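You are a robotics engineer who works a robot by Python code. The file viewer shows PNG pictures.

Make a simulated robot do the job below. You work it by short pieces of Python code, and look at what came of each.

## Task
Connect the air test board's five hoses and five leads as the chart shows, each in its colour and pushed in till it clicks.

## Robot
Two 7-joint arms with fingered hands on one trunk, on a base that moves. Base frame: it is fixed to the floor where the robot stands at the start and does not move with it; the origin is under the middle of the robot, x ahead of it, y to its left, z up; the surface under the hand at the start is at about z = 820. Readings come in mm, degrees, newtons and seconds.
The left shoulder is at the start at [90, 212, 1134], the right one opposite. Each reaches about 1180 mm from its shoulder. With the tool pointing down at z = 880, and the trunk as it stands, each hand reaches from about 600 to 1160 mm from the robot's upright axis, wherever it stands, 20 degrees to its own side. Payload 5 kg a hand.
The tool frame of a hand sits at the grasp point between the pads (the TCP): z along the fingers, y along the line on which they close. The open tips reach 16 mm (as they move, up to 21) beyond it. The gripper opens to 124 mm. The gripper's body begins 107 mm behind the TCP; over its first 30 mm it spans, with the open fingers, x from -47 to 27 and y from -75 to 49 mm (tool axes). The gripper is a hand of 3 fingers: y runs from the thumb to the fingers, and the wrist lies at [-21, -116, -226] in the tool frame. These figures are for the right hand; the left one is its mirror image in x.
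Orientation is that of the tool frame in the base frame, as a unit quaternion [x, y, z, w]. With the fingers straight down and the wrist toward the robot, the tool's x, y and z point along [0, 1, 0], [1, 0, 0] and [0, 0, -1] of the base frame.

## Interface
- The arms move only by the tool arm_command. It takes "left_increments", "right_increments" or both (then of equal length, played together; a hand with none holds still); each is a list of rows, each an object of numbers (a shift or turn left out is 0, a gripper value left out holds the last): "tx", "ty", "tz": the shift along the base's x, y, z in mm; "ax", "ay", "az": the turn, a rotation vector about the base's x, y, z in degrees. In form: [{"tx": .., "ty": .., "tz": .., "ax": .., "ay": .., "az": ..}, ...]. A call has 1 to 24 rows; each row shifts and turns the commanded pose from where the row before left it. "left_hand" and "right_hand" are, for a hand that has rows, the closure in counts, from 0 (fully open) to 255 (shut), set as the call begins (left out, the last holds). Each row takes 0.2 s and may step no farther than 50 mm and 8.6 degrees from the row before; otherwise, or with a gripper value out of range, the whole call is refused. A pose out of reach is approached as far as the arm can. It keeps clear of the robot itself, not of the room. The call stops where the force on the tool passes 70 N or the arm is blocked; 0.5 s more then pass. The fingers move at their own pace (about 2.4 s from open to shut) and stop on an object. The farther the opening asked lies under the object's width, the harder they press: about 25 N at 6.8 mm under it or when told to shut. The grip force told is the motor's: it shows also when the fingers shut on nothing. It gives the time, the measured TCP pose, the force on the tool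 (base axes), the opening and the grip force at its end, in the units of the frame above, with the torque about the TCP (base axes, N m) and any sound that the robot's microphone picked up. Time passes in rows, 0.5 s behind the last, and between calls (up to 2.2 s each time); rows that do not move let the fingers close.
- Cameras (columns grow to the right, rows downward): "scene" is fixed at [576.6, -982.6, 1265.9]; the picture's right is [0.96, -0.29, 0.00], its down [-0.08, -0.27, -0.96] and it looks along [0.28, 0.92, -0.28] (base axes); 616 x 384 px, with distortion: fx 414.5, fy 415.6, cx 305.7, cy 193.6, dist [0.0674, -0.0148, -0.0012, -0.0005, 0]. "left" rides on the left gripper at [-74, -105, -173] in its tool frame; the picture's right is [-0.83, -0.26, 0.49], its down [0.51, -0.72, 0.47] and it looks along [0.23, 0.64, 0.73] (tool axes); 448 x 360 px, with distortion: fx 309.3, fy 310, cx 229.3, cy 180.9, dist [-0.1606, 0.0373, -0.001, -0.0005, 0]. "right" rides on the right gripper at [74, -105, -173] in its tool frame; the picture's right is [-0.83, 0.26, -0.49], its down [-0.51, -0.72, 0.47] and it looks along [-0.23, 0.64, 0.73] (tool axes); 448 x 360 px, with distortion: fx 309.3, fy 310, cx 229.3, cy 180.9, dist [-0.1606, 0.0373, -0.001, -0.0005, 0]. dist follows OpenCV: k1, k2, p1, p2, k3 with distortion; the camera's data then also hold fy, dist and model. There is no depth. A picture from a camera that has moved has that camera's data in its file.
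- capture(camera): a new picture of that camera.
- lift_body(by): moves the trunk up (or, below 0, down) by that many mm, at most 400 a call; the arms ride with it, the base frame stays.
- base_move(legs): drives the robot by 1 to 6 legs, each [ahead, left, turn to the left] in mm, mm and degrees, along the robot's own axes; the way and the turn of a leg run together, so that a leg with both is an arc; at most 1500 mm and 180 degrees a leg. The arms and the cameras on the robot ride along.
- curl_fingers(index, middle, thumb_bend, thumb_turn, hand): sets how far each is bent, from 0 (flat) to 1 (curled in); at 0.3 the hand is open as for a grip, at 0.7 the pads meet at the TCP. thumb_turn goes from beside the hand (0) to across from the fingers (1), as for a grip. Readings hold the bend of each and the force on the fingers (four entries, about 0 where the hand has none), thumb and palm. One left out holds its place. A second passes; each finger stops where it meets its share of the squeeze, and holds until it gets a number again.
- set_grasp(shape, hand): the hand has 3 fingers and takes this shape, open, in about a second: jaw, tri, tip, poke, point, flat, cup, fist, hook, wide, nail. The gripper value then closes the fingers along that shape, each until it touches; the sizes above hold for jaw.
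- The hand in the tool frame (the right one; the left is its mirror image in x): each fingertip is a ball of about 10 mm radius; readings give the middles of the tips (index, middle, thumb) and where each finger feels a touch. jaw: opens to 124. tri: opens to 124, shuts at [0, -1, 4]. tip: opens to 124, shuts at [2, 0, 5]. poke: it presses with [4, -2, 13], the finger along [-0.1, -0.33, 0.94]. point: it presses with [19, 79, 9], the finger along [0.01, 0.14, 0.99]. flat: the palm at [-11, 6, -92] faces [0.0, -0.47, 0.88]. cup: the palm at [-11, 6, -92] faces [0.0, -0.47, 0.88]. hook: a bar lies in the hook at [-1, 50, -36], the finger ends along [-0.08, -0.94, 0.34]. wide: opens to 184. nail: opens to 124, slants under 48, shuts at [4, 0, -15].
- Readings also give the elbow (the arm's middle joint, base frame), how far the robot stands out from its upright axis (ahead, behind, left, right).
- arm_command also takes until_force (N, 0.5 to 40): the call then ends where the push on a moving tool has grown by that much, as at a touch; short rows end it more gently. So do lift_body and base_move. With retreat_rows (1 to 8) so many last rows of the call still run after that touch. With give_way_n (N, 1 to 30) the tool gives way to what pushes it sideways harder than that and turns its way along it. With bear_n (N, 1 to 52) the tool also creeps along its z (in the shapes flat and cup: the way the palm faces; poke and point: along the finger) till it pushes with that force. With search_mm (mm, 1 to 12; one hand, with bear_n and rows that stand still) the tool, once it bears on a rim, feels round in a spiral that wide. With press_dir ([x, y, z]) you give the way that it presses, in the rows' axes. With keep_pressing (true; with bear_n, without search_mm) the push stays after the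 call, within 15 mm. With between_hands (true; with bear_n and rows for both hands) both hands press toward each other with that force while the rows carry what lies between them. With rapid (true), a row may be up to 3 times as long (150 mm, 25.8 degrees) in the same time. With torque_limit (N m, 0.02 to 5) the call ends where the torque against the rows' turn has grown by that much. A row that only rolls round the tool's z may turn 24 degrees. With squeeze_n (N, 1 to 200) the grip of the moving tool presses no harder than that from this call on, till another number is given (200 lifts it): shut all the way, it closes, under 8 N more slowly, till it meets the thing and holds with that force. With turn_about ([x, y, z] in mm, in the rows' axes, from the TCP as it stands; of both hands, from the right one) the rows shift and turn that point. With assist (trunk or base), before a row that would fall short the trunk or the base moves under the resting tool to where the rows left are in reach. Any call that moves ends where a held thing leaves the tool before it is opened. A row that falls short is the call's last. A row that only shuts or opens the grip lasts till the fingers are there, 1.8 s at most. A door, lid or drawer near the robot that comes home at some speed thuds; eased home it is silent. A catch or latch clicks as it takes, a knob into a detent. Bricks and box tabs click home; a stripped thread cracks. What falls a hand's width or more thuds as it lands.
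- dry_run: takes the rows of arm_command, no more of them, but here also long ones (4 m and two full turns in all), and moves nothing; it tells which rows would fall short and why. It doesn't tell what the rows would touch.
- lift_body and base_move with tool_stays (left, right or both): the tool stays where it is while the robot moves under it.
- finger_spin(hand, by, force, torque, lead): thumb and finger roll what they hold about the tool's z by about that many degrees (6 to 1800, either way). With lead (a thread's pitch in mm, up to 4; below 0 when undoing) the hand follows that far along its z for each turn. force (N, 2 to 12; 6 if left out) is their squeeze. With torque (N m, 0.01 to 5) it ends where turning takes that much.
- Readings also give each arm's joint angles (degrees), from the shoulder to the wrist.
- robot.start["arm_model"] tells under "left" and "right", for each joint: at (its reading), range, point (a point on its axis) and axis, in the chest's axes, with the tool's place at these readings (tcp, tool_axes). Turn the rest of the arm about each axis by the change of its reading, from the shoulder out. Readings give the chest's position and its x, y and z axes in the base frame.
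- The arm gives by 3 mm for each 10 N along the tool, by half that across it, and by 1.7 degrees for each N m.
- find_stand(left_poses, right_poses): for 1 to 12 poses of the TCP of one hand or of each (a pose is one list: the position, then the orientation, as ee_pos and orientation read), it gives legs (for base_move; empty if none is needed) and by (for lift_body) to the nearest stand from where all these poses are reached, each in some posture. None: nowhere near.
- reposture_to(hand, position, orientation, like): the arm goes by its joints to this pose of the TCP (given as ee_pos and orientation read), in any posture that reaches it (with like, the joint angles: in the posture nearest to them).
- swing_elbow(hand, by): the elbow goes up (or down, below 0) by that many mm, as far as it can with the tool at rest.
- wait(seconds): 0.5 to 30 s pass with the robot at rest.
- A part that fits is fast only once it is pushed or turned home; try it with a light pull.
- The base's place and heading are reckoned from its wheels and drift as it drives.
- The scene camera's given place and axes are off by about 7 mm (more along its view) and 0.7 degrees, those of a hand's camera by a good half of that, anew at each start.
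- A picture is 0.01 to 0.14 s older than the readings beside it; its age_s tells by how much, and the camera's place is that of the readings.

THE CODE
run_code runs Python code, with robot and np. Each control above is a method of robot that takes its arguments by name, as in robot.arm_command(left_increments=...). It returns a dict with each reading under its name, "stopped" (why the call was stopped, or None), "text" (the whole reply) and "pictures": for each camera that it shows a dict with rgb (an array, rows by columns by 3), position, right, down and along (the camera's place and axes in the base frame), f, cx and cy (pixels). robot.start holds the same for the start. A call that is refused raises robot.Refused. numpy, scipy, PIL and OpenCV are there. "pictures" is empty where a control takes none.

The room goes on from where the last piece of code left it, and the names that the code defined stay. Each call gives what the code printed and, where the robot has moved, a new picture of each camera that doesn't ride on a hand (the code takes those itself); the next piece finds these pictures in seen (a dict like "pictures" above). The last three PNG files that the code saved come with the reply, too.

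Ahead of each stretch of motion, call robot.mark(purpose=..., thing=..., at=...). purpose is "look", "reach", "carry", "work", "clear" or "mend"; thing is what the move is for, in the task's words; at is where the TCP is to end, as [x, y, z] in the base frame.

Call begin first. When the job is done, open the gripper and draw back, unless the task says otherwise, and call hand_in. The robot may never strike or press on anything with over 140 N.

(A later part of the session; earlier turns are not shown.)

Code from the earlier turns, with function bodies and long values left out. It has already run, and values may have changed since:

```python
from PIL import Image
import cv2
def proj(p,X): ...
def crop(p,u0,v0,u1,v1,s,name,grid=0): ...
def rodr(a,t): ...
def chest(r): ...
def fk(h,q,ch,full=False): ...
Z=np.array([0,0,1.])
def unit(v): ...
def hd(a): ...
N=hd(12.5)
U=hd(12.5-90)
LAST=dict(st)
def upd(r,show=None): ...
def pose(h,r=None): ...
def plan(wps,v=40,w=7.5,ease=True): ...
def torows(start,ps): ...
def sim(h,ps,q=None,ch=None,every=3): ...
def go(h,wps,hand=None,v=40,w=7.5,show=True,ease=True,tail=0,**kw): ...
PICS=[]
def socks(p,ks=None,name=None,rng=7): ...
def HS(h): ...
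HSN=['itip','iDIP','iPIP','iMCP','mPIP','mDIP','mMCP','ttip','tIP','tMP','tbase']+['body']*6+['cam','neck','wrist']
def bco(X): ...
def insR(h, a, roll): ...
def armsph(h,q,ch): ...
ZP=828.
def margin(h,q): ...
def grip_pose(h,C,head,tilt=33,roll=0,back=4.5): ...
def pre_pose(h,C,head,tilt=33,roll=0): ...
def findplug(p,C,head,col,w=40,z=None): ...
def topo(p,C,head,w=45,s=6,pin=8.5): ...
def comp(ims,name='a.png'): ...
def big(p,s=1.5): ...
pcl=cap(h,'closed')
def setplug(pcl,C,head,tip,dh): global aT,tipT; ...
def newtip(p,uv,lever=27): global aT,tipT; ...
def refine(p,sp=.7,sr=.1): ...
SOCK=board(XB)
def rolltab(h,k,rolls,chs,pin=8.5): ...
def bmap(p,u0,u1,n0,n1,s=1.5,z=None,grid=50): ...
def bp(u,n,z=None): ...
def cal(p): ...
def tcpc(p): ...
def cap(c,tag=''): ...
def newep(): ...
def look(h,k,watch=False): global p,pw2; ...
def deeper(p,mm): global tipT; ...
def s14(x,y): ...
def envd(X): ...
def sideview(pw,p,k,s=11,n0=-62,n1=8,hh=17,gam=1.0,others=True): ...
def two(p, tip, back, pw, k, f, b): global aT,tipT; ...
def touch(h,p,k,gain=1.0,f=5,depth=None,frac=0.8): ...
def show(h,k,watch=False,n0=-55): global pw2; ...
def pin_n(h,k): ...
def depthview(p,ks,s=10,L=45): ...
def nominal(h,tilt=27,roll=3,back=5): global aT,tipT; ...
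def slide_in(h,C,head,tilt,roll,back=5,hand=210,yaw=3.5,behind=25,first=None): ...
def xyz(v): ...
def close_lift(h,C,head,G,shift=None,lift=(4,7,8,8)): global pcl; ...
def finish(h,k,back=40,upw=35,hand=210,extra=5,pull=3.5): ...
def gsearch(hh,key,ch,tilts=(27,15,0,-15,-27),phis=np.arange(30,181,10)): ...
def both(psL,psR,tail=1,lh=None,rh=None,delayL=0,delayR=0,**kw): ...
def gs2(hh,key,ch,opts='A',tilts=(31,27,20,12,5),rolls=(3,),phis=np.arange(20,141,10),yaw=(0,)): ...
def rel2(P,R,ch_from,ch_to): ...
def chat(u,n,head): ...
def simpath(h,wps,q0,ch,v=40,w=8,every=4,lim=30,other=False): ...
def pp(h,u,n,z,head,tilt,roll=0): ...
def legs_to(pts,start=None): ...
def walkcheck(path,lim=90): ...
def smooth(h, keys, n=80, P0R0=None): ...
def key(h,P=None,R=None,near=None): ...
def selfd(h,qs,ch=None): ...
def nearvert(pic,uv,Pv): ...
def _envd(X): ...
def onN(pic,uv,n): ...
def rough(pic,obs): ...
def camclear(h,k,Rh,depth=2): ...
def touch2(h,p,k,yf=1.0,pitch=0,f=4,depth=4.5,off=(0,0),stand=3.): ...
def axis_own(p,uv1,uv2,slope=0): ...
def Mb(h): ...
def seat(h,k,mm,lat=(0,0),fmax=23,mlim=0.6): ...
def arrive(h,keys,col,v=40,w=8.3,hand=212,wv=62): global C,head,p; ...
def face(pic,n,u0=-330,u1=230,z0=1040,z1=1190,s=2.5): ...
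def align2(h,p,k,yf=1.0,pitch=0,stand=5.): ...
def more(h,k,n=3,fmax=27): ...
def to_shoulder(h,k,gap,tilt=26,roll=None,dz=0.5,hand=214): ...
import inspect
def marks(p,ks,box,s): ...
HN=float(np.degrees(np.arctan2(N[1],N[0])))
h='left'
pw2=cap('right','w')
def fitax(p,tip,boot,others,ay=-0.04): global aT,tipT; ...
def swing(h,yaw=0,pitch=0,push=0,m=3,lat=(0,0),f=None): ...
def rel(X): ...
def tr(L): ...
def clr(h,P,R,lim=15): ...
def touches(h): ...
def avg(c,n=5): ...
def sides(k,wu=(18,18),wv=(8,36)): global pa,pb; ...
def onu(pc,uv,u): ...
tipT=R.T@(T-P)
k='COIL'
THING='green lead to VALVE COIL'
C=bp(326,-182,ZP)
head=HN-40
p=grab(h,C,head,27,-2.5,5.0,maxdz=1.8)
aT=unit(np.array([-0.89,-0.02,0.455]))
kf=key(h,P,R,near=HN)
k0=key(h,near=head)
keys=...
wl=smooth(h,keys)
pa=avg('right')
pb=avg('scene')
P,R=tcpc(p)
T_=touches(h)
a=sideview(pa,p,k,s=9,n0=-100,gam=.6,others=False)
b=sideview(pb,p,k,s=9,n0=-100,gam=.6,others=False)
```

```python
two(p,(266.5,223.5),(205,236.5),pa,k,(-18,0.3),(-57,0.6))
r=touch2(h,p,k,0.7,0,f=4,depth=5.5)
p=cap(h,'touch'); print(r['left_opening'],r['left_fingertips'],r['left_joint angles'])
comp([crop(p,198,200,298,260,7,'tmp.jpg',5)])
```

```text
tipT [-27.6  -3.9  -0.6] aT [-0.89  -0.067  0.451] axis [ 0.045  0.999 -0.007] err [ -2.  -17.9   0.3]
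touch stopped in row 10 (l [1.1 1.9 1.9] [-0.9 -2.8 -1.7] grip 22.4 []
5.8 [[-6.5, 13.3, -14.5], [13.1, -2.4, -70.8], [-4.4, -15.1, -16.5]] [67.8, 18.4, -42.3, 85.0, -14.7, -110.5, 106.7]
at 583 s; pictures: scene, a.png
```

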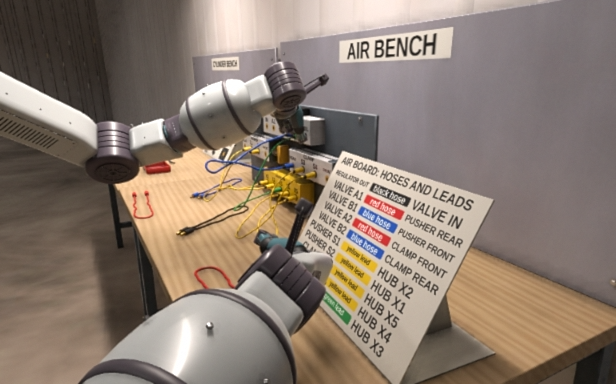

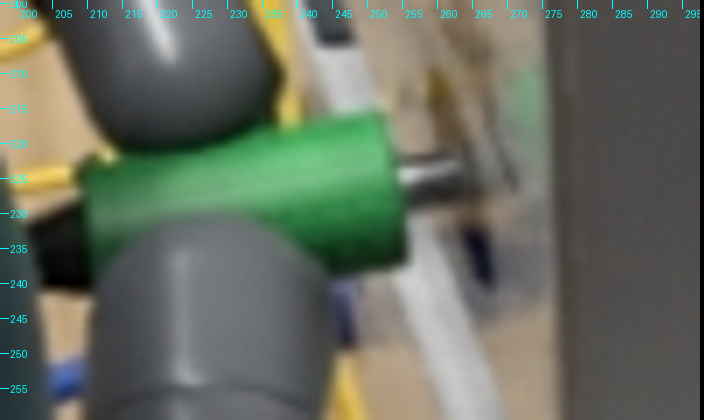

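```python
ok=seat(h,k,4.5,lat=(0,-0.6)); print(ok,LAST['left_opening'],LAST['left_fingertips'])
p=cap(h,'seat'); comp([crop(p,198,200,298,260,7,'tmp.jpg',5)]); P,R=tcpc(p); T_=touches(h); print([rel(P+R@t) for t in T_],rel(P+R@np.mean(T_,0)))
```

```text
seat [1.4 4.7 1.8] [ 1.4 -9.2 -0.9] [ 0.08 -0.   -0.09] grip 24.8 [] None
seat [1.6 8.6 0.3] [ 0.5 -8.   0.4] [ 0.09 -0.02 -0.02] grip 25.1 [] None
False 5.4 [[-5.8, 13.3, -14.7], [13.1, -2.4, -70.8], [-1.9, -13.3, -17.2]]
[array([ -7.1, -18.6,   2.1]), array([  5.6, -16.7,  -1.2])] [ -0.8 -17.6   0.5]
at 585 s; pictures: scene, a.png
```

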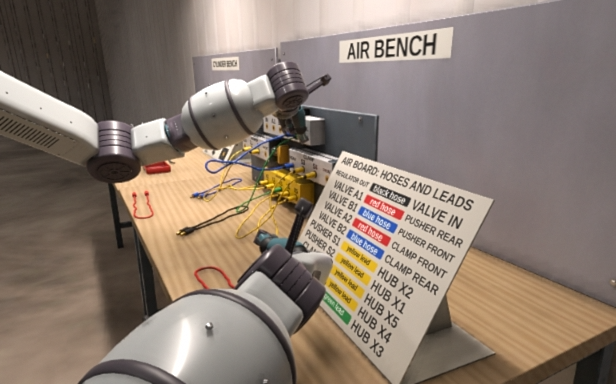

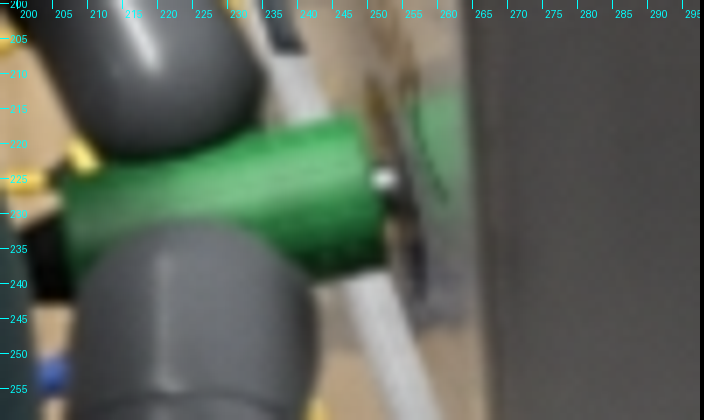

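```python
ok=more(h,k,2,24); print(ok)
p=cap(h,'seat'); a=crop(p,198,200,298,260,6,'tmp.jpg',5)
if ok: print(finish(h,k,back=35,upw=30,extra=0,pull=5))
pw=cap('right','w'); pw['dd']=pw2['dd']; p=cap(h,'after')
comp([big(pw,1.3),big(p,1.3)]); a.save('b.png')
```

```text
[1.8 9.9 2. ] [  0.5 -10.5  -0.3] [ 0.09 -0.   -0.01] grip 24.9 open 5.4 ['heard: snap'] None
True
pull [-0.4  2.9  0.7] [] 23.7
t 589.4 stop None P [837.2, 186.3, 1095.5] F [0.3, 0.2, -0.3] M [-0.06, 0.01, 0.01] open 22.8 grip 0.1
   q [63.4, 17.1, -36.5, 93.6, -21.1, -115.0, 100.1] elb [391.2, 108.2, 1048.6] tips [[-4.9, 21.2, -15.0], [12.4, -3.0, -56.9], [-3.3, -21.7, -15.7]] ff [0.0, 0.1, 0.0, 0.0, 0.1, 0.0]
    ["left joints allow a turn about the tool's z of: [310.0, -70.0]"]
True
at 589 s; pictures: scene, a.png, b.png
```

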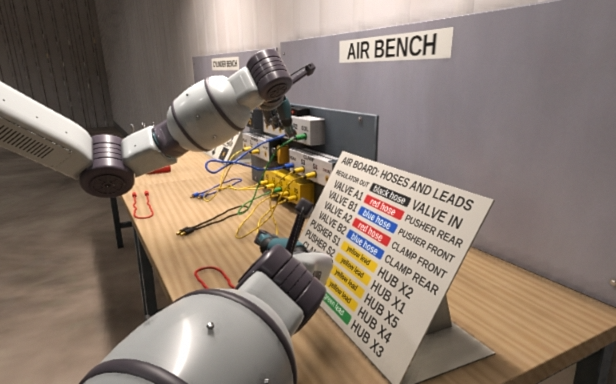

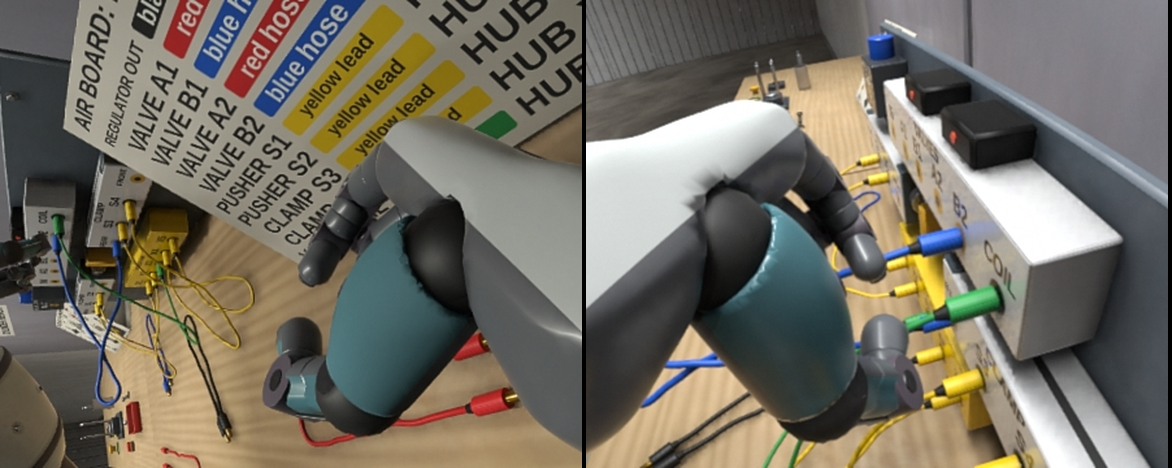

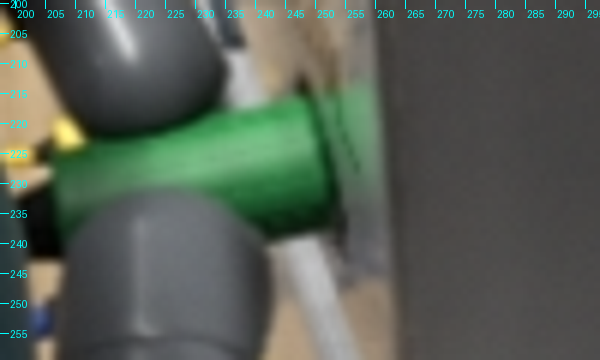

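```python
PINL=15; THING='red hose to CLAMP FRONT'; k='CF'
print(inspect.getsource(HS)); print(HSN)
X,r_=HS('left'); G,R=grip_pose('left',np.array([0,0,7.]),0,27,-2.5,4.5)
for n_,x,rr in zip(HSN,G+X@R.T,r_):
    if x[2]<70: print(n_,x.round(),rr)
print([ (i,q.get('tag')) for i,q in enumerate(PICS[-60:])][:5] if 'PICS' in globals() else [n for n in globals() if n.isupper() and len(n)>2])
comp([bmap(pw,300,680,-430,-260,s=2.6)])
```

```text
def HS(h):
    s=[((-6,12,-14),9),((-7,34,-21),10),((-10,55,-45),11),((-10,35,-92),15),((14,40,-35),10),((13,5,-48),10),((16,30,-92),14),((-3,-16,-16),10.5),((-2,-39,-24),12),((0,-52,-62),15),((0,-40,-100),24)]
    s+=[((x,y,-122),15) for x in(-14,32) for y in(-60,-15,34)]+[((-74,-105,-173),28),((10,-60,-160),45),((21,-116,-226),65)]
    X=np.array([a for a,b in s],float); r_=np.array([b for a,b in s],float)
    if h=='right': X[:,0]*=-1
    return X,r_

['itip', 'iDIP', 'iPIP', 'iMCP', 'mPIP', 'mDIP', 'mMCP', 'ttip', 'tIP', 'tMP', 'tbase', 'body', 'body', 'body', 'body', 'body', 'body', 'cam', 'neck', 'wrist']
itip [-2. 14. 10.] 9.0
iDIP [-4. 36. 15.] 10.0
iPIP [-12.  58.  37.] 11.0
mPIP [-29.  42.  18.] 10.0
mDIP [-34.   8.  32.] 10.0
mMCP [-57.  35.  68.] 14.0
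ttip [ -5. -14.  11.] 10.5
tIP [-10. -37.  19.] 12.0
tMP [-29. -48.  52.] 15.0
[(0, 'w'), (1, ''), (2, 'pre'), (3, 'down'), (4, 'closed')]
at 589 s; pictures: a.png
```

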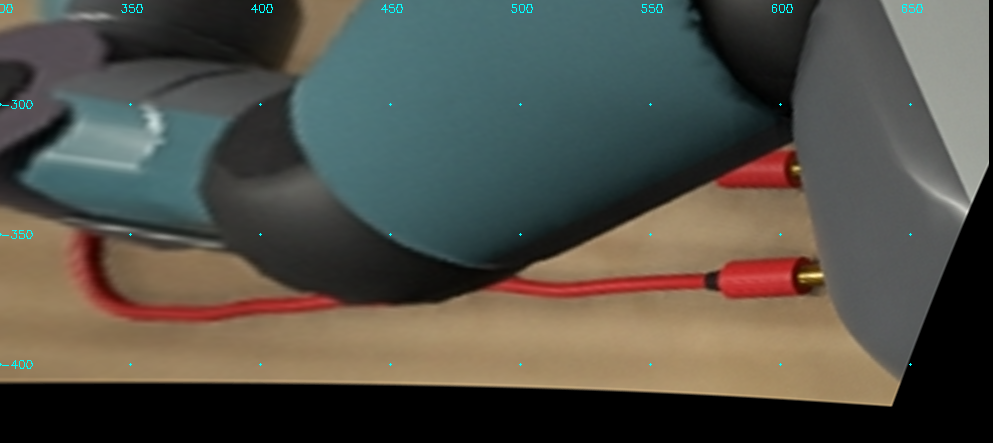

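```python
C=bp(590,-325,ZP); head=HN-88; ch=chest(LAST)
def rayclear(hh,q,T,O=np.array([576.6,-982.6,1265.9])):
    X,r_,nm=armsph(hh,q,chest(LAST)); d=unit(T-O); v=X-O; return int((np.linalg.norm(v-np.outer(v@d,d),axis=1)-r_).min())
k0=key(h,near=HN); kf=key(h,*pre_pose(h,C,head,27,-2.5),near=head)
keys=[k0,(280,-150,1090,0,27,8),(440,-270,1010,-45,27,0),kf]
qs=simpath(h,smooth(h,keys),np.array(LAST[h+'_joint angles']),ch,40,8.3,lim=25,every=3,other=False)
G,R=grip_pose(h,C,head+3.5,27,-2.5); qg=sim(h,plan([fk(h,qs[-1],ch),(G,R)],20,6),qs[-1],ch,every=0)[-1]; Xl,rl,nl=armsph(h,qg,ch); print(qg.round())
Pr,Rr=pose('right')
for du,dn,dz in[(130,0,0),(150,-40,-20),(170,0,20),(170,30,0),(200,0,-30)]:
    P2=Pr+du*U+dn*N+dz*Z; q=sim('right',plan([(Pr,Rr),(P2,Rr)],25,6),np.array(LAST['right_joint angles']),ch,every=0)[-1]; Xr,rr,nr=armsph('right',q,ch)
    D=np.linalg.norm(Xl[:,None]-Xr[None],axis=2)-rl[:,None]-rr[None]; e={a:int((b-rr).min()) for a,b in envd(Xr).items() if (b-rr).min()<60}
    print((du,dn,dz),q.round(),round(margin('right',q)),'to left',int(D.min()),e,'scene rays',[rayclear('right',q,SOCK[x]-60*N) for x in('CF','A2')])
```

```text
0 [ 199.  -81. 1108.] [  62.   17.  -36.   97.  -20. -116.   99.] m -1 elb [ 140. -524. 1037.]
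   3 [ 283. -153. 1089.] [  54.   19.  -37.  114.  -13. -115.   95.] m 0 elb [ 138. -570.  994.]
   6 [ 366. -218. 1056.] [  46.   21.  -37.  125.   -2. -107.   88.] m 8 elb [ 128. -624.  960.]
   9 [ 444. -272. 1007.] [ 41.  24. -40. 129.  10. -94.  80.] m 15 elb [ 112. -670.  943.]
   12 [ 514. -312.  930.] [ 37.  26. -46. 126.  17. -79.  69.] m 18 elb [ 105. -700.  934.]
   14 [ 543. -327.  886.] [ 36.  26. -50. 122.  19. -72.  64.] m 22 elb [ 106. -707.  931.]
  min m -1 {}
[ 33.  21. -53. 116.  10. -69.  67.]
(130, 0, 0) [ -4.  54.   3. 114. 112. -36.  51.] 30 to left 167 {} scene rays [76, 125]
(150, -40, -20) [-13.  52.   9. 115. 115. -38.  44.] 29 to left 171 {} scene rays [82, 142]
(170, 0, 20) [ -8.  55.  10. 113. 116. -40.  48.] 31 to left 202 {} scene rays [82, 111]
(170, 30, 0) [ -1.  54.   5. 108. 116. -42.  47.] 36 to left 217 {'chart': 35} scene rays [97, 131]
(200, 0, -30) [ -7.  52.   9. 106. 119. -45.  40.] 38 to left 232 {'chart': 44} scene rays [127, 155]
at 589 s; pictures: none, as the robot has not moved
```

```python
robot.mark(purpose='reach',thing=THING,at=list(map(float,C)))
r=upd(robot.swing_elbow(hand='left',by=170),'left')
ch=chest(LAST); k0=key(h,near=HN); keys=[k0,(280,-150,1090,-5,27,8),(440,-270,1010,-48,27,0),kf]
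wl=smooth(h,keys); qs=simpath(h,wl,np.array(LAST[h+'_joint angles']),ch,40,8.3,lim=25,every=3,other=False)
Pr,Rr=pose('right'); P2=Pr+90*U-20*N
if min(margin(h,q) for q in qs)>3:
    r=both(plan([pose(h)]+wl,40,8.3),plan([(Pr,Rr),(P2,Rr)],20,6),tail=2,lh=212)
    p=cap(h,'pre'); f=findplug(p,C,head,'r'); print(f)
    if f: C,head=f[0],f[1]; print('board',bco(C).round(1))
    comp([big(p,1.5),topo(p,C,head,w=62,s=5,pin=PINL)])
```

```text
t 589.9 stop None P [837.4, 185.9, 1095.6] F [-0.7, -0.5, 0.2] M [0.0, 0.01, 0.02] open 22.8 grip 0.0
   q [63.4, 17.1, -36.5, 93.5, -21.1, -115.0, 100.1] elb [391.2, 108.2, 1048.6] tips [[-4.9, 21.2, -15.0], [12.4, -3.0, -56.9], [-3.3, -21.7, -15.7]] ff [0.0, 0.1, 0.0, 0.0, 0.0, 0.0]
    ['left hand out of reach, approached as far as the arm can: row 1']
   0 [ 199.  -81. 1108.] [  62.   18.  -36.   98.  -20. -115.   99.] m 0 elb [ 138. -525. 1037.]
   3 [ 282. -152. 1089.] [  53.   20.  -36.  115.  -10. -112.   93.] m 3 elb [ 126. -578.  994.]
   6 [ 365. -217. 1057.] [  46.   23.  -36.  126.    2. -103.   86.] m 12 elb [ 115. -630.  963.]
   9 [ 445. -273. 1006.] [ 41.  25. -40. 129.  12. -92.  77.] m 15 elb [ 106. -672.  946.]
   12 [ 514. -313.  929.] [ 37.  26. -46. 125.  18. -79.  68.] m 19 elb [ 105. -701.  934.]
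   14 [ 543. -327.  886.] [ 36.  26. -50. 122.  19. -72.  64.] m 22 elb [ 108. -709.  929.]
  min m 0 {}
at 590 s; pictures: scene
```

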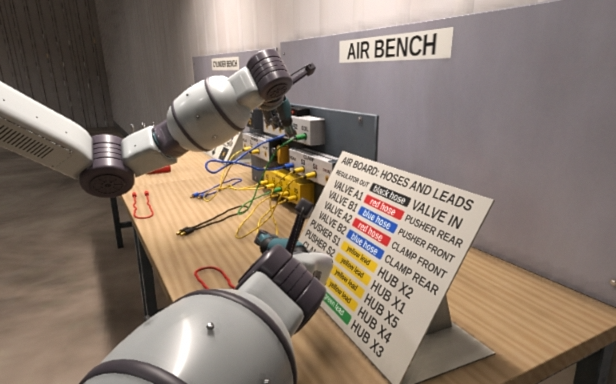

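```python
keys=[k0,(260,-135,1100,-15,25,6),(440,-270,1010,-55,27,0),kf]
wl=smooth(h,keys); qs=simpath(h,wl,np.array(LAST[h+'_joint angles']),ch,40,8.3,lim=25,every=3,other=False)
psL=plan([pose(h)]+wl,40,8.3); t=robot.dry_run(left_increments=torows(pose(h),psL))['text']; print(t[:60])
if t.startswith('every'):
    r=both(psL,plan([(Pr,Rr),(P2,Rr)],20,6),tail=2,lh=212)
    p=cap(h,'pre'); f=findplug(p,C,head,'r'); print(f)
    if f: C,head=f[0],f[1]; print('board',bco(C).round(1))
    comp([big(p,1.5),topo(p,C,head,w=62,s=5,pin=PINL)])
```

```text
0 [ 193.  -75. 1109.] [  62.   18.  -36.   97.  -19. -114.   98.] m 1 elb [ 135. -524. 1040.]
   3 [ 246. -124. 1102.] [  56.   22.  -32.  112.   -3. -107.   87.] m 8 elb [ 105. -572. 1012.]
   6 [ 328. -190. 1077.] [  48.   25.  -31.  123.   10. -100.   79.] m 15 elb [  93. -621.  982.]
   9 [ 412. -252. 1030.] [ 42.  26. -35. 128.  16. -92.  73.] m 16 elb [  95. -664.  956.]
   12 [ 490. -300.  960.] [ 37.  25. -42. 127.  19. -82.  67.] m 17 elb [ 106. -696.  936.]
   15 [ 543. -327.  886.] [ 34.  24. -48. 122.  19. -73.  61.] m 22 elb [ 119. -717.  921.]
  min m 1 {}
every row is in reach
left fingertips at the last pose, as n
t 593.5 stop None P [677.1, -236.3, 870.2] F [0.2, 0.0, 0.2] M [0.03, -0.02, 0.0] open 22.5 grip 0.1
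   q [34.1, 24.4, -47.6, 121.9, 18.7, -72.7, 61.4] elb [188.8, 76.6, 919.9] tips [[-4.9, 21.2, -15.0], [12.4, -3.0, -56.9], [-3.8, -21.4, -16.8]] ff [0.0, 0.1, 0.0, 0.0, 0.0, 0.0]
    ["left joints allow a turn about the tool's z of: [240.0, -60.0]", "right joints allow a turn about the tool's z of: [160.0, -210.0]"]
t 593.5 stop None P [732.2, -370.4, 970.2] F [0.0, 0.1, -0.1] M [-0.01, 0.01, -0.01] open 22.5 grip 0.1
   q [-4.6, 54.4, -0.8, 118.5, 105.8, -31.5, 56.0] elb [370.8, -918.2, 1065.9] tips [[4.6, 20.4, -14.3], [-13.5, -3.4, -57.2], [3.9, -21.1, -16.0]] ff [0.0, 0.1, 0.1, 0.0, 0.1, 0.1]
    ["left joints allow a turn about the tool's z of: [240.0, -60.0]", "right joints allow a turn about the tool's z of: [160.0, -210.0]"]
(array([ 690.93836889, -282.94432841,  828.        ]), np.float64(-74.92108475340822), np.float64(31.669775671345704), np.float64(17.12886275112665))
board [[ 594.6 -325.   828. ]]
at 594 s; pictures: scene, a.png
```

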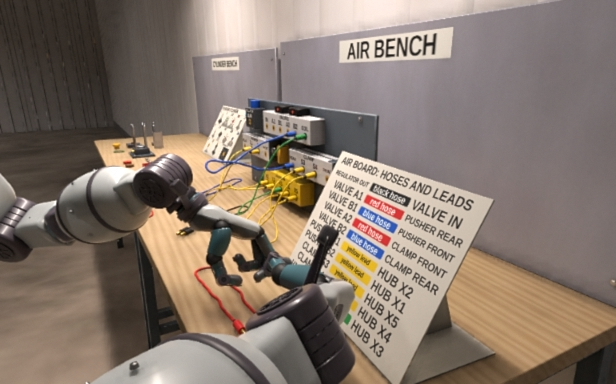

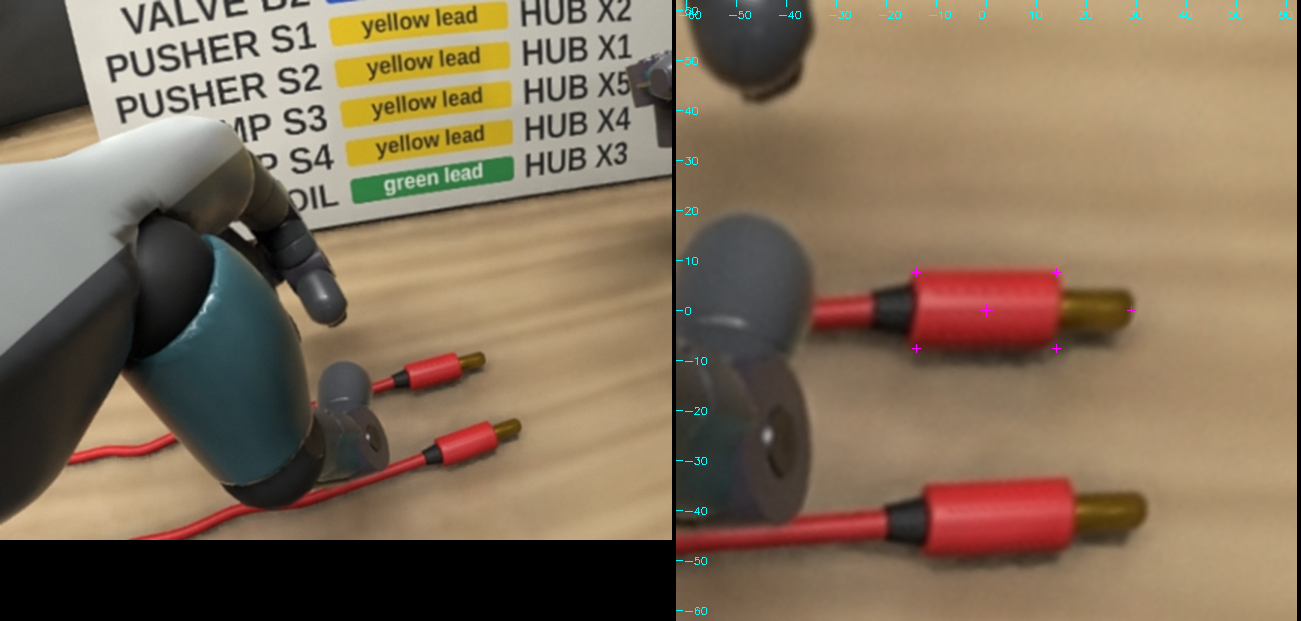

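```python
r=upd(robot.swing_elbow(hand='left',by=230),'left')
def sweep(h,C,head,side,amt=22,tilt=27,roll=-2.5,back=5.5,yaw=5,creep=3,z0=11,z1=5.5):
    sg=1 if h=='left' else -1
    G,R=grip_pose(h,C-creep*hd(head),head+sg*yaw,tilt,roll,back); lf=side*hd(head+90)
    robot.mark(purpose='reach',thing=THING,at=list(map(float,G+amt*lf)))
    r=go(h,[(G+30*Z-6*hd(head)+2*lf,R),(G+z0*Z+4*lf,R)],v=20,w=6,show=False)
    n=max(2,int(round((amt-9)/5)))
    r=upd(robot.arm_command(**{h+'_increments':[xyz(-(z0-8)*Z+5*lf)]+[xyz((amt-9)/n*lf-(8-z1)/n*Z)]*n+[{'tx':0.}]})); print(((pose(h)[0]-G)@np.c_[hd(head),lf,Z]).round(1),r[h+'_force'],r[h+'_finger forces'])
    p=cap(h,'swept'); C2=C+(amt-4)*lf
    comp([big(p,1.5),topo(p,C2,head,w=50,s=6,pin=PINL)]); return C2
C2=sweep(h,C,head,1,23)
```

```text
t 596.1 stop None P [677.1, -236.3, 870.0] F [-0.2, 0.2, -0.5] M [0.0, 0.0, 0.04] open 22.5 grip 0.0
   q [77.6, 36.9, -97.2, 121.8, 20.4, -57.8, 105.4] elb [329.6, 229.0, 1146.7] tips [[-4.9, 21.2, -15.0], [12.4, -3.0, -56.9], [-3.8, -21.4, -16.8]] ff [0.1, 0.1, 0.0, 0.1, 0.0, 0.1]
[ 0.9 23.4  6.2] [-0.6, 0.2, 0.9] [0.0, 0.0, 0.0, 0.0, 0.2, 0.0]
at 599 s; pictures: scene, a.png
```

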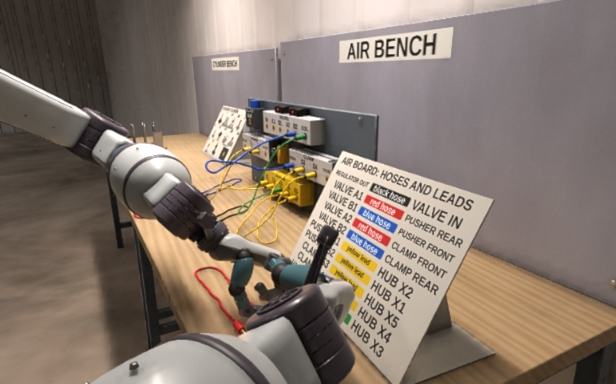

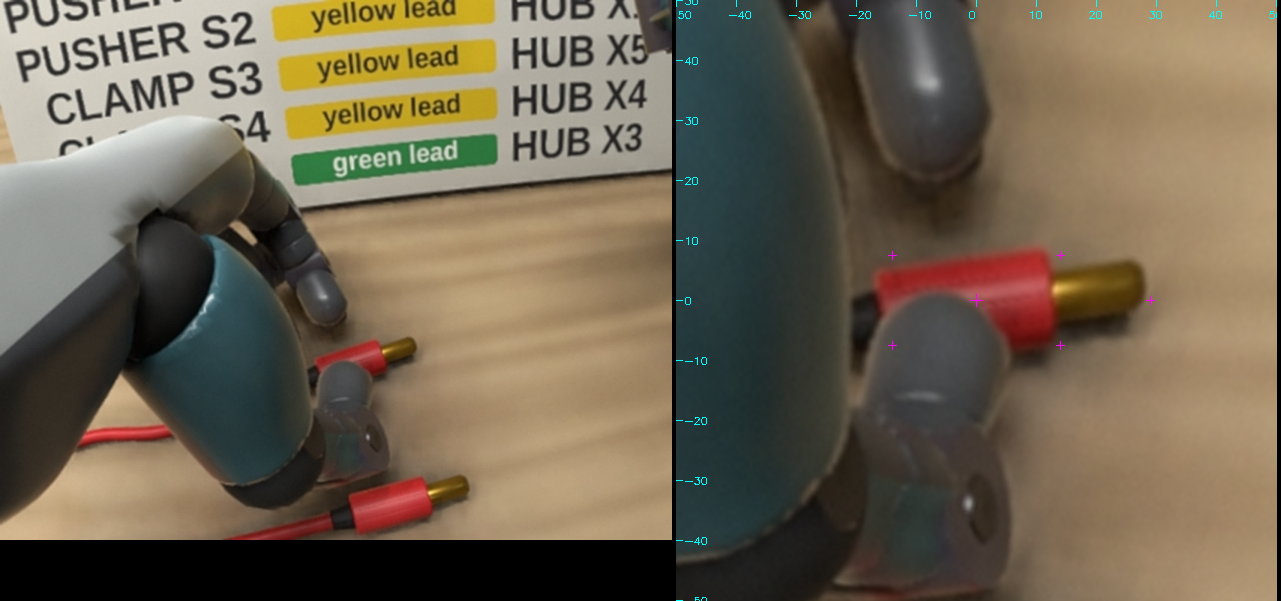

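```python
def settle(h,C,head,off=0,tilt=27,roll=-2.5,back=4.5,yaw=2.5,lim=1.8):
    sg=1 if h=='left' else -1
    G,R=grip_pose(h,C+off*hd(head+90),head+sg*yaw,tilt,roll,back)
    r=go(h,[(G+3*Z,R)],v=6,w=3,show=False)
    r=upd(robot.arm_command(**{h+'_increments':[{'tx':0.}]*3},bear_n=5,press_dir=[0,0,-1])); print('down',((pose(h)[0]-G)@np.c_[hd(head),hd(head+90),Z]).round(1),r[h+'_force'],r[h+'_finger forces'])
    if pose(h)[0][2]-G[2]<lim: return close_lift(h,C,head,G)
    p=cap(h,'down'); comp([big(p,1.5),topo(p,C,head,w=50,s=6,pin=PINL)]); print('not closed'); return p
C=C2-1.8*hd(head)-0.8*hd(head+90); head+=6
p=settle(h,C,head,off=1.0)
```

```text
down [0.3 0.4 0.7] [2.0, -0.3, 2.2] [2.6, 0.0, 0.0, 0.0, 0.3, 0.0]
closed: dz -1.3 open 9.2 grip 12.0
lifted: open 7.0 grip 11.1 None
at 604 s; pictures: scene, a.png
```

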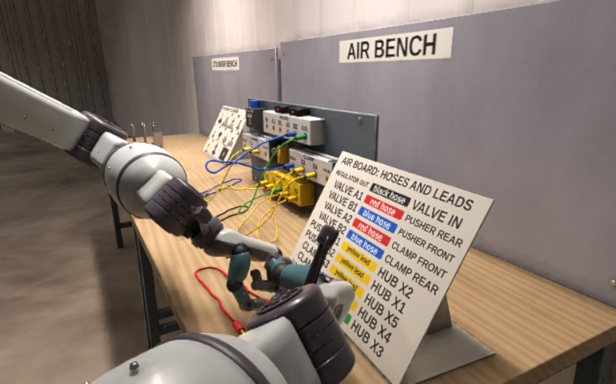

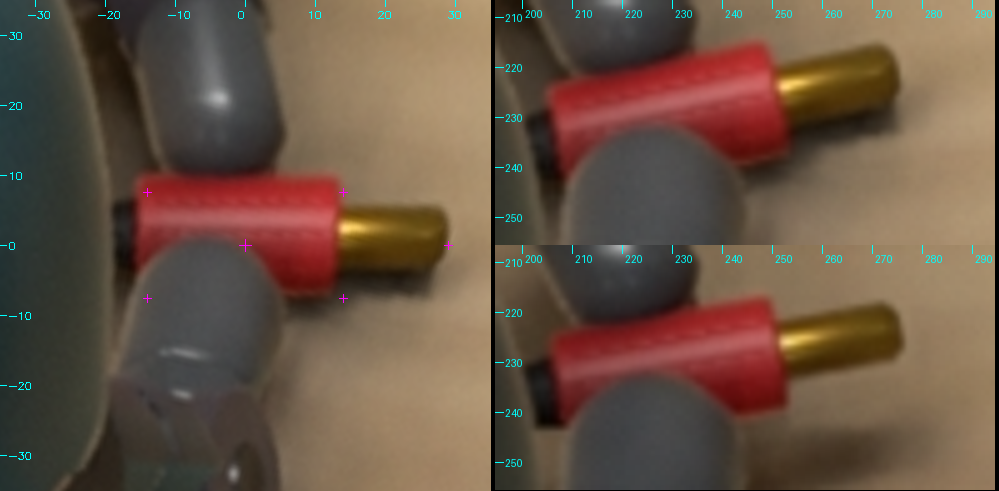

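```python
setplug(pcl,C,head,(28.8,1.4),-0.5); newtip(p,(276,223.3),33); deeper(p,1.5); aT=unit(np.array([-0.89,-0.04,0.455])); print(tipT.round(1),aT.round(3))
for rl in(-3,3,8,13):
    R=insR(h,aT,rl); P=SOCK[k]+(PINL+4)*N-R@tipT; print(rl,clr(h,P,R,45))
R=insR(h,aT,4); P=SOCK[k]-17*N-R@tipT; kf=key(h,P,R,near=HN); k0=key(h,near=head); print(k0,kf)
keys=[k0,(560,-285,915,head+10,35,-2),(460,-235,980,head+38,42,0),(345,-145,1000,kf[3]-18,kf[4]+7,3),(299,-68,kf[2]+2,kf[3],kf[4],kf[5]),kf]
wl=smooth(h,keys); qs=simpath(h,wl,np.array(LAST[h+'_joint angles']),chest(LAST),26,6,lim=45,every=3,other=True)
```

```text
tipT [-33.   -3.4   1.7] aT [-0.887 -0.058  0.459] px [[274.9 220.2]]
[-32.3  -4.5   4. ] [-0.89  -0.04   0.455]
-3 {'board': (0, 'cam'), 'pS4': (10, 'mPIP'), 'cS4': (12, 'mPIP')}
3 {'board': (0, 'cam'), 'pS4': (13, 'mPIP'), 'cS4': (15, 'mPIP')}
8 {'board': (0, 'cam'), 'chart': (34, 'neck'), 'pS4': (16, 'iDIP'), 'cS4': (19, 'mPIP')}
13 {'board': (0, 'cam'), 'chart': (24, 'neck'), 'pS4': (19, 'iDIP'), 'cS4': (22, 'mPIP')}
(np.float64(588.9), np.float64(-307.0), np.float64(852.7), np.float64(-66.1), np.float64(27.1), np.float64(-2.0)) (np.float64(294.1), np.float64(-51.3), np.float64(985.9), np.float64(17.0), np.float64(27.2), np.float64(4.0))
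   0 [ 585. -303.  866.] [ 72.  30. -94. 117.  14. -64. 112.] m 27 elb [  54. -530. 1099.]
   3 [ 549. -279.  927.] [ 72.  35. -88. 122.  13. -66. 120.] m 22 elb [  23. -550. 1109.]
   6 [ 493. -253.  967.] [ 70.  37. -83. 125.   8. -76. 131.] m 19 elb [   7. -569. 1105.]
   9 [ 433. -218.  987.] [ 70.  37. -79. 123.   6. -88. 137.] m 21 elb [   9. -567. 1105.]
   12 [ 374. -174.  998.] [ 72.  34. -76. 117.  10. -99. 139.] m 16 elb [  23. -546. 1114.]
   15 [ 328. -124.  998.] [  74.   29.  -73.  105.   14. -109.  140.] m 6 elb [  60. -511. 1120.]
   18 [297. -62. 987.] [  77.   23.  -71.   88.   16. -111.  140.] m 4 elb [ 104. -477. 1129.]
   19 [294. -51. 986.] [  77.   22.  -71.   86.   16. -110.  140.] m 5 elb [ 108. -474. 1131.]
  min m 2 {('cS4', 'iDIP'): (20, 19), ('pS4', 'iDIP'): (22, 19), ('pS4', 'iPIP'): (32, 19), ('cS4', 'itip'): (39, 19), ('cS4', 'iPIP'): (29, 19), ('cS4', 'mPIP'): (25, 19), ('board', 'itip'): (40, 19), ('board', 'iDIP'): (42, 19), ('board', 'ttip'): (41, 19), ('board', 'tIP'): (43, 19), ('board', 'cam'): (36, 19), ('pS4', 'itip'): (38, 19), ('pS4', 'mPIP'): (39, 19)}
at 604 s; pictures: none, as the robot has not moved
```

```python
robot.mark(purpose='carry',thing=THING,at=list(map(float,P)))
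r=go(h,wl,v=26,w=6,tail=2)
pw2=avg('right',4); print(list(socks(pw2,['A2','B1','A1','IN','PF'],rng=4))); refine(pw2,1.5,.15); print(pw2['dd'].round(1))
look(h,k,False)
pb=avg('scene'); a=sideview(pw2,p,k,s=8,n0=-110,gam=.6,others=False); b=sideview(pb,p,k,s=8,n0=-110,gam=.6,others=False); comp([np.vstack([a,b]),big(pw2,1.3)],'b.png')
```

```text
t 608.9 stop None P [882.1, 83.1, 972.2] F [0.9, -0.3, -0.4] M [-0.01, -0.01, -0.04] open 5.7 grip 11.3
   q [77.7, 22.0, -71.2, 85.5, 16.6, -109.9, 139.5] elb [423.4, 148.8, 1133.6] tips [[-5.6, 11.8, -14.0], [13.3, -2.5, -71.6], [-5.2, -15.7, -15.6]] ff [9.6, 0.1, 0.0, 0.0, 10.0, 0.1]
    ["left joints allow a turn about the tool's z of: [160.0, -30.0]"]
[]
[0. 0. 0. 0. 0. 0.]
socks ['CF'] [ 0.4 -0.9 -0.  -0.  -0.   0. ]
err u,n,z [ -1.8 -16.7  -0.1] axis [-0.  1. -0.] tip px [[276.  223.3]]
at 609 s; pictures: scene, a.png, b.png
```

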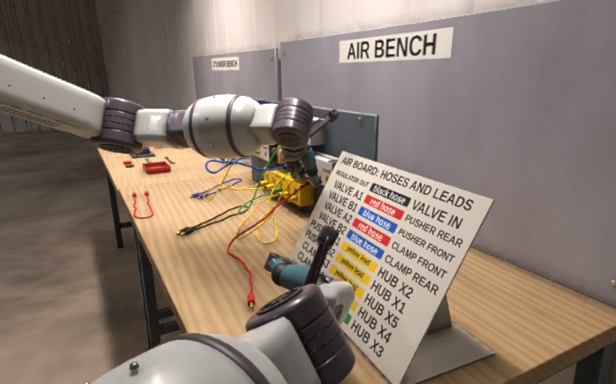

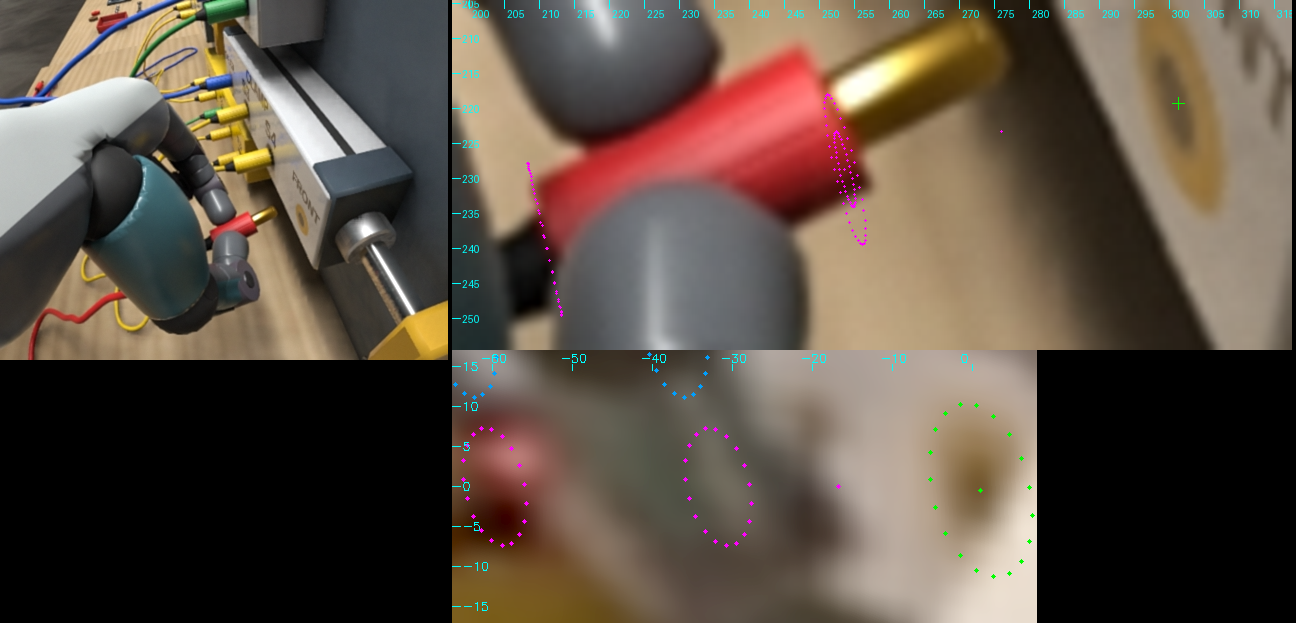

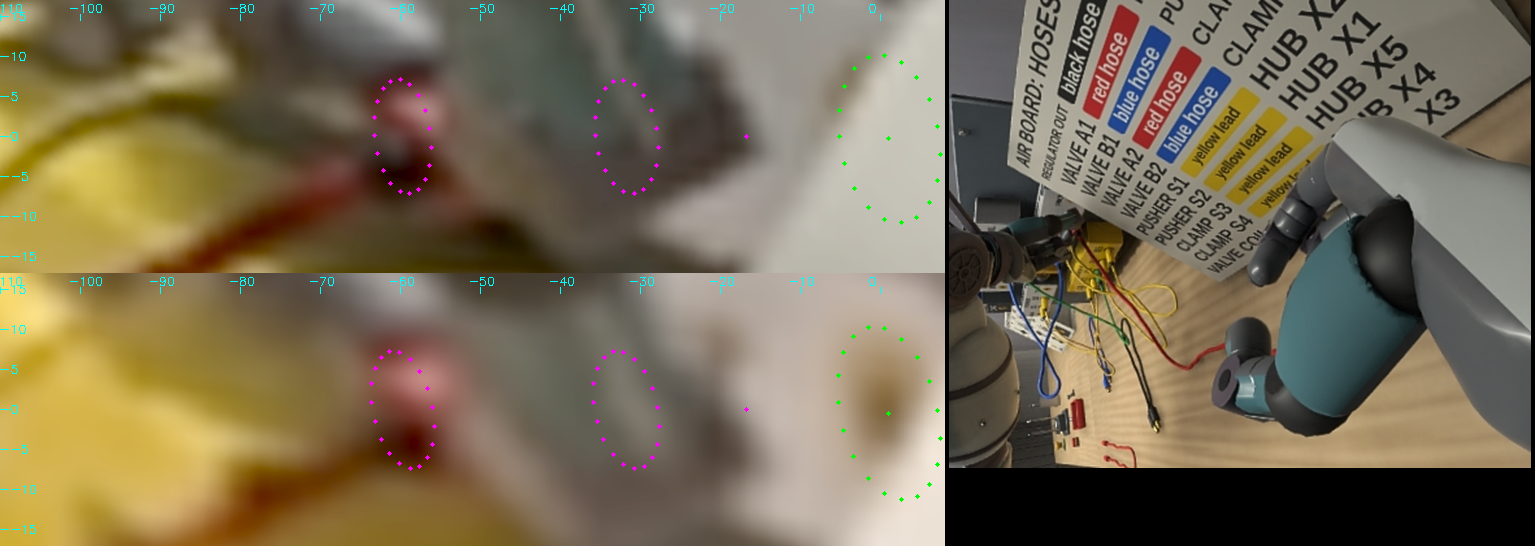

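```python
two(p,(276.3,211),(207.5,243.5),pb,k,(-20.5,8),(-60,-3.5))
P,R=tcpc(p); T_=touches(h); print([rel(P+R@t) for t in T_],rel(P+R@np.mean(T_,0)), 'axis at pinch',rel(P+R@(tipT-33*aT)))
a=(R@aT)@np.c_[U,N,Z]
for pt in(8,12,16):
    R2=rodr(U,np.radians(-pt))@rodr(Z,np.arctan2(a[0],a[1]))@R; P2=SOCK[k]+(PINL+4)*N-R2@tipT; X,r_=HS(h); print(pt,key(h,P2,R2,near=HN)[3:],clr(h,P2,R2,40),'cam',bco(P2+R2@X[-3])[0].round())
```

```text
tipT [-37.   -0.3  -2.1] aT [-0.971  0.061  0.231] axis [-0.084  0.967  0.242] err [ -5.5 -15.5   7.7]
[array([-11.3, -47.7,   1. ]), array([  3.7, -50.5,   0.2])] [ -3.8 -49.1   0.6] axis at pinch [ -2.7 -47.4  -0.3]
8 (np.float64(11.6), np.float64(19.2), np.float64(3.5)) {'board': (-11, 'cam'), 'pS4': (12, 'mPIP'), 'cS4': (15, 'mPIP')} cam [ 409.   -8. 1149.]
12 (np.float64(11.4), np.float64(15.2), np.float64(3.3)) {'board': (-23, 'cam'), 'pS4': (14, 'mPIP'), 'cS4': (17, 'mPIP')} cam [ 409.    3. 1150.]
16 (np.float64(11.1), np.float64(11.2), np.float64(3.1)) {'board': (-31, 'cam'), 'pS4': (15, 'iDIP'), 'cS4': (20, 'mPIP')} cam [ 409.   15. 1151.]
at 609 s; pictures: none, as the robot has not moved
```

```python
r=align2(h,p,k,1.0,11,stand=7)
look(h,k,False)
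pb=avg('scene'); pw2=avg('right',4); a=sideview(pw2,p,k,s=8,n0=-100,gam=.6,others=False); b=sideview(pb,p,k,s=8,n0=-100,gam=.6,others=False); comp([np.vstack([a,b])],'b.png')
P,R=tcpc(p); T_=touches(h); print([rel(P+R@t) for t in T_],rel(P+R@np.mean(T_,0)),LAST['left_opening'])
```

```text
None [ 0.4 -0.5 -0.2] 11.7 [80.4, 20.6, -70.9, 80.8, 23.6, -109.8, 128.7]
socks [] [0. 0. 0. 0. 0. 0.]
err u,n,z [ 1.3 -8.3  0.2] axis [0.   1.   0.05] tip px [[276.3 211. ]]
[array([ -7.5, -41.3,   0.1]), array([  6.5, -43.6,  -1.2])] [ -0.5 -42.4  -0.6] 5.5
at 610 s; pictures: scene, a.png, b.png
```

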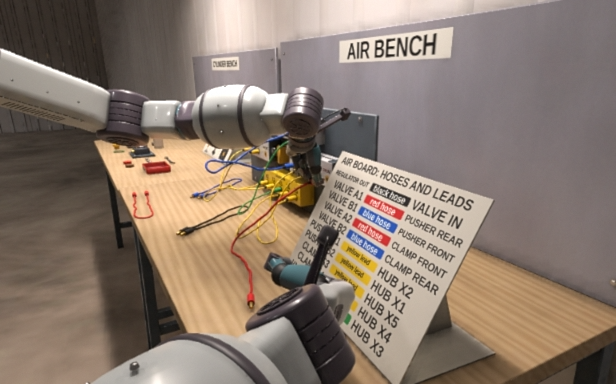

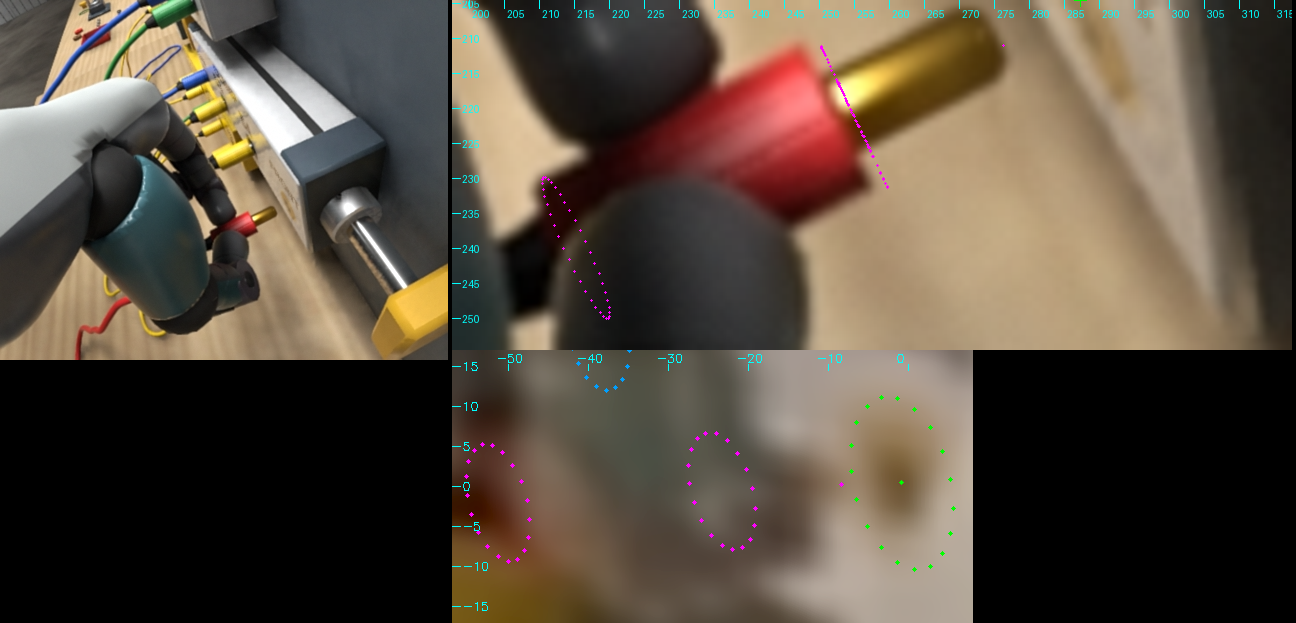

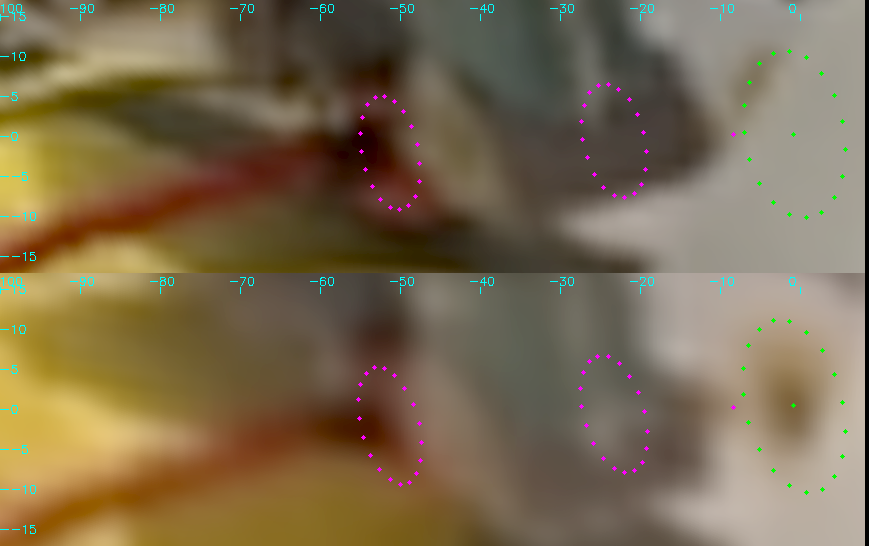

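```python
p=avg(h,3); im=marks(p,['CF'],(245,175,315,235),10); P,R=tcpc(p); T=P+R@tipT
for X in [T+t*N for t in(0,4,8.3)]:
    u,v=proj(cal(p),[X])[0]; cv2.circle(im,(int((u-245+.5)*10),int((v-175+.5)*10)),3,(255,0,255),-1)
for a_ in np.linspace(0,6.28,30):
    u,v=proj(cal(p),[SOCK[k]+10.3*(np.cos(a_)*U+np.sin(a_)*Z)])[0]; cv2.circle(im,(int((u-245+.5)*10),int((v-175+.5)*10)),1,(0,255,0),-1)
comp([im])
```

```text
at 610 s; pictures: a.png
```

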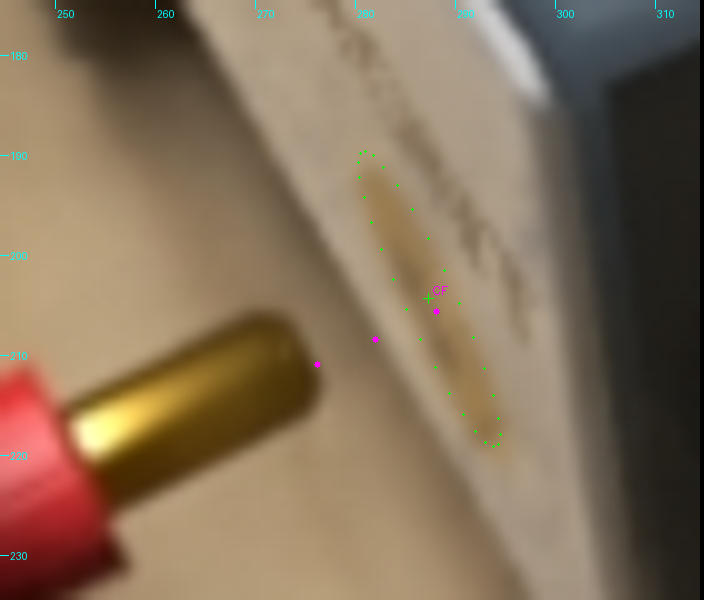

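```python
r=touch2(h,p,k,0,0,f=4.5,depth=10,off=(1.0,0))
p=cap(h,'touch'); print(r['left_opening'],r['left_fingertips'],r['left_joint angles'])
comp([crop(p,198,190,308,260,7,'tmp.jpg',5)])
```

```text
touch stopped in row 11 (l [1.5 8.6 2.1] [-1.8  1.1 -0.3] grip 24.9 []
6.4 [[-6.4, 13.0, -14.4], [12.7, -1.1, -71.1], [-4.1, -14.9, -16.6]] [80.9, 19.2, -70.6, 77.6, 23.1, -108.4, 127.6]
at 613 s; pictures: scene, a.png
```

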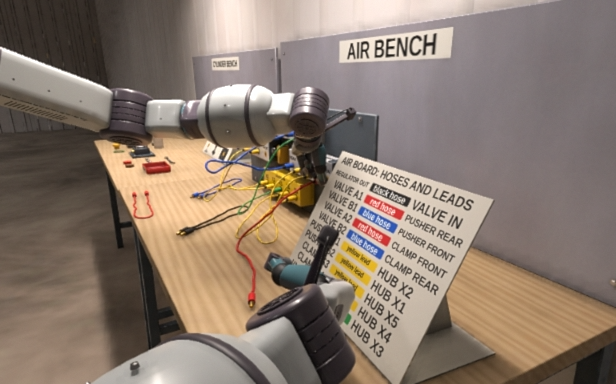

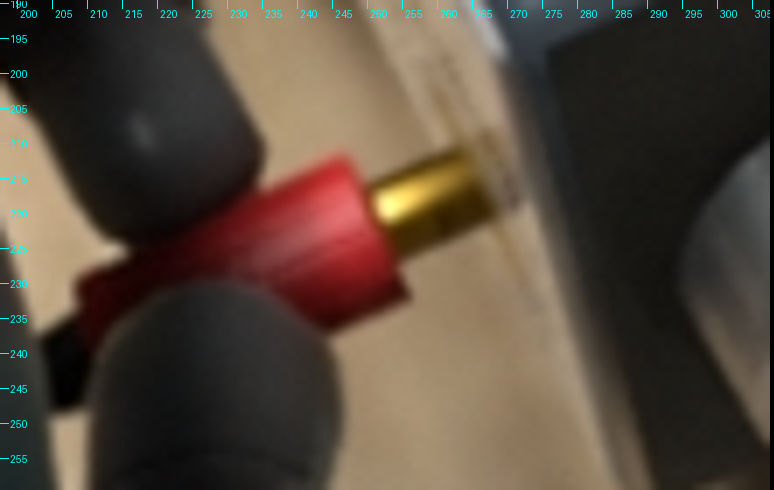

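```python
ok=seat(h,k,7.5,lat=(-0.6,0)); print(ok,LAST['left_opening'],LAST['left_fingertips'])
p=cap(h,'seat'); comp([crop(p,198,190,308,260,7,'tmp.jpg',5)]); P,R=tcpc(p); T_=touches(h); print([rel(P+R@t) for t in T_],rel(P+R@np.mean(T_,0)))
```

```text
seat [-0.6 11.3  1.6] [-1.1 -8.1 -0.1] [ 0.1  -0.03  0.03] grip 25.0 [] None
seat [ 1.1 13.6  1.5] [  0.5 -13.1  -0.6] [0.1  0.03 0.01] grip 25.4 [] None
False 6.3 [[-6.4, 13.0, -14.4], [12.7, -1.1, -71.1], [-3.0, -14.6, -17.1]]
[array([ -8.9, -20.7,  -1.3]), array([  4. , -22.7,  -1.3])] [ -2.4 -21.7  -1.3]
at 615 s; pictures: scene, a.png
```

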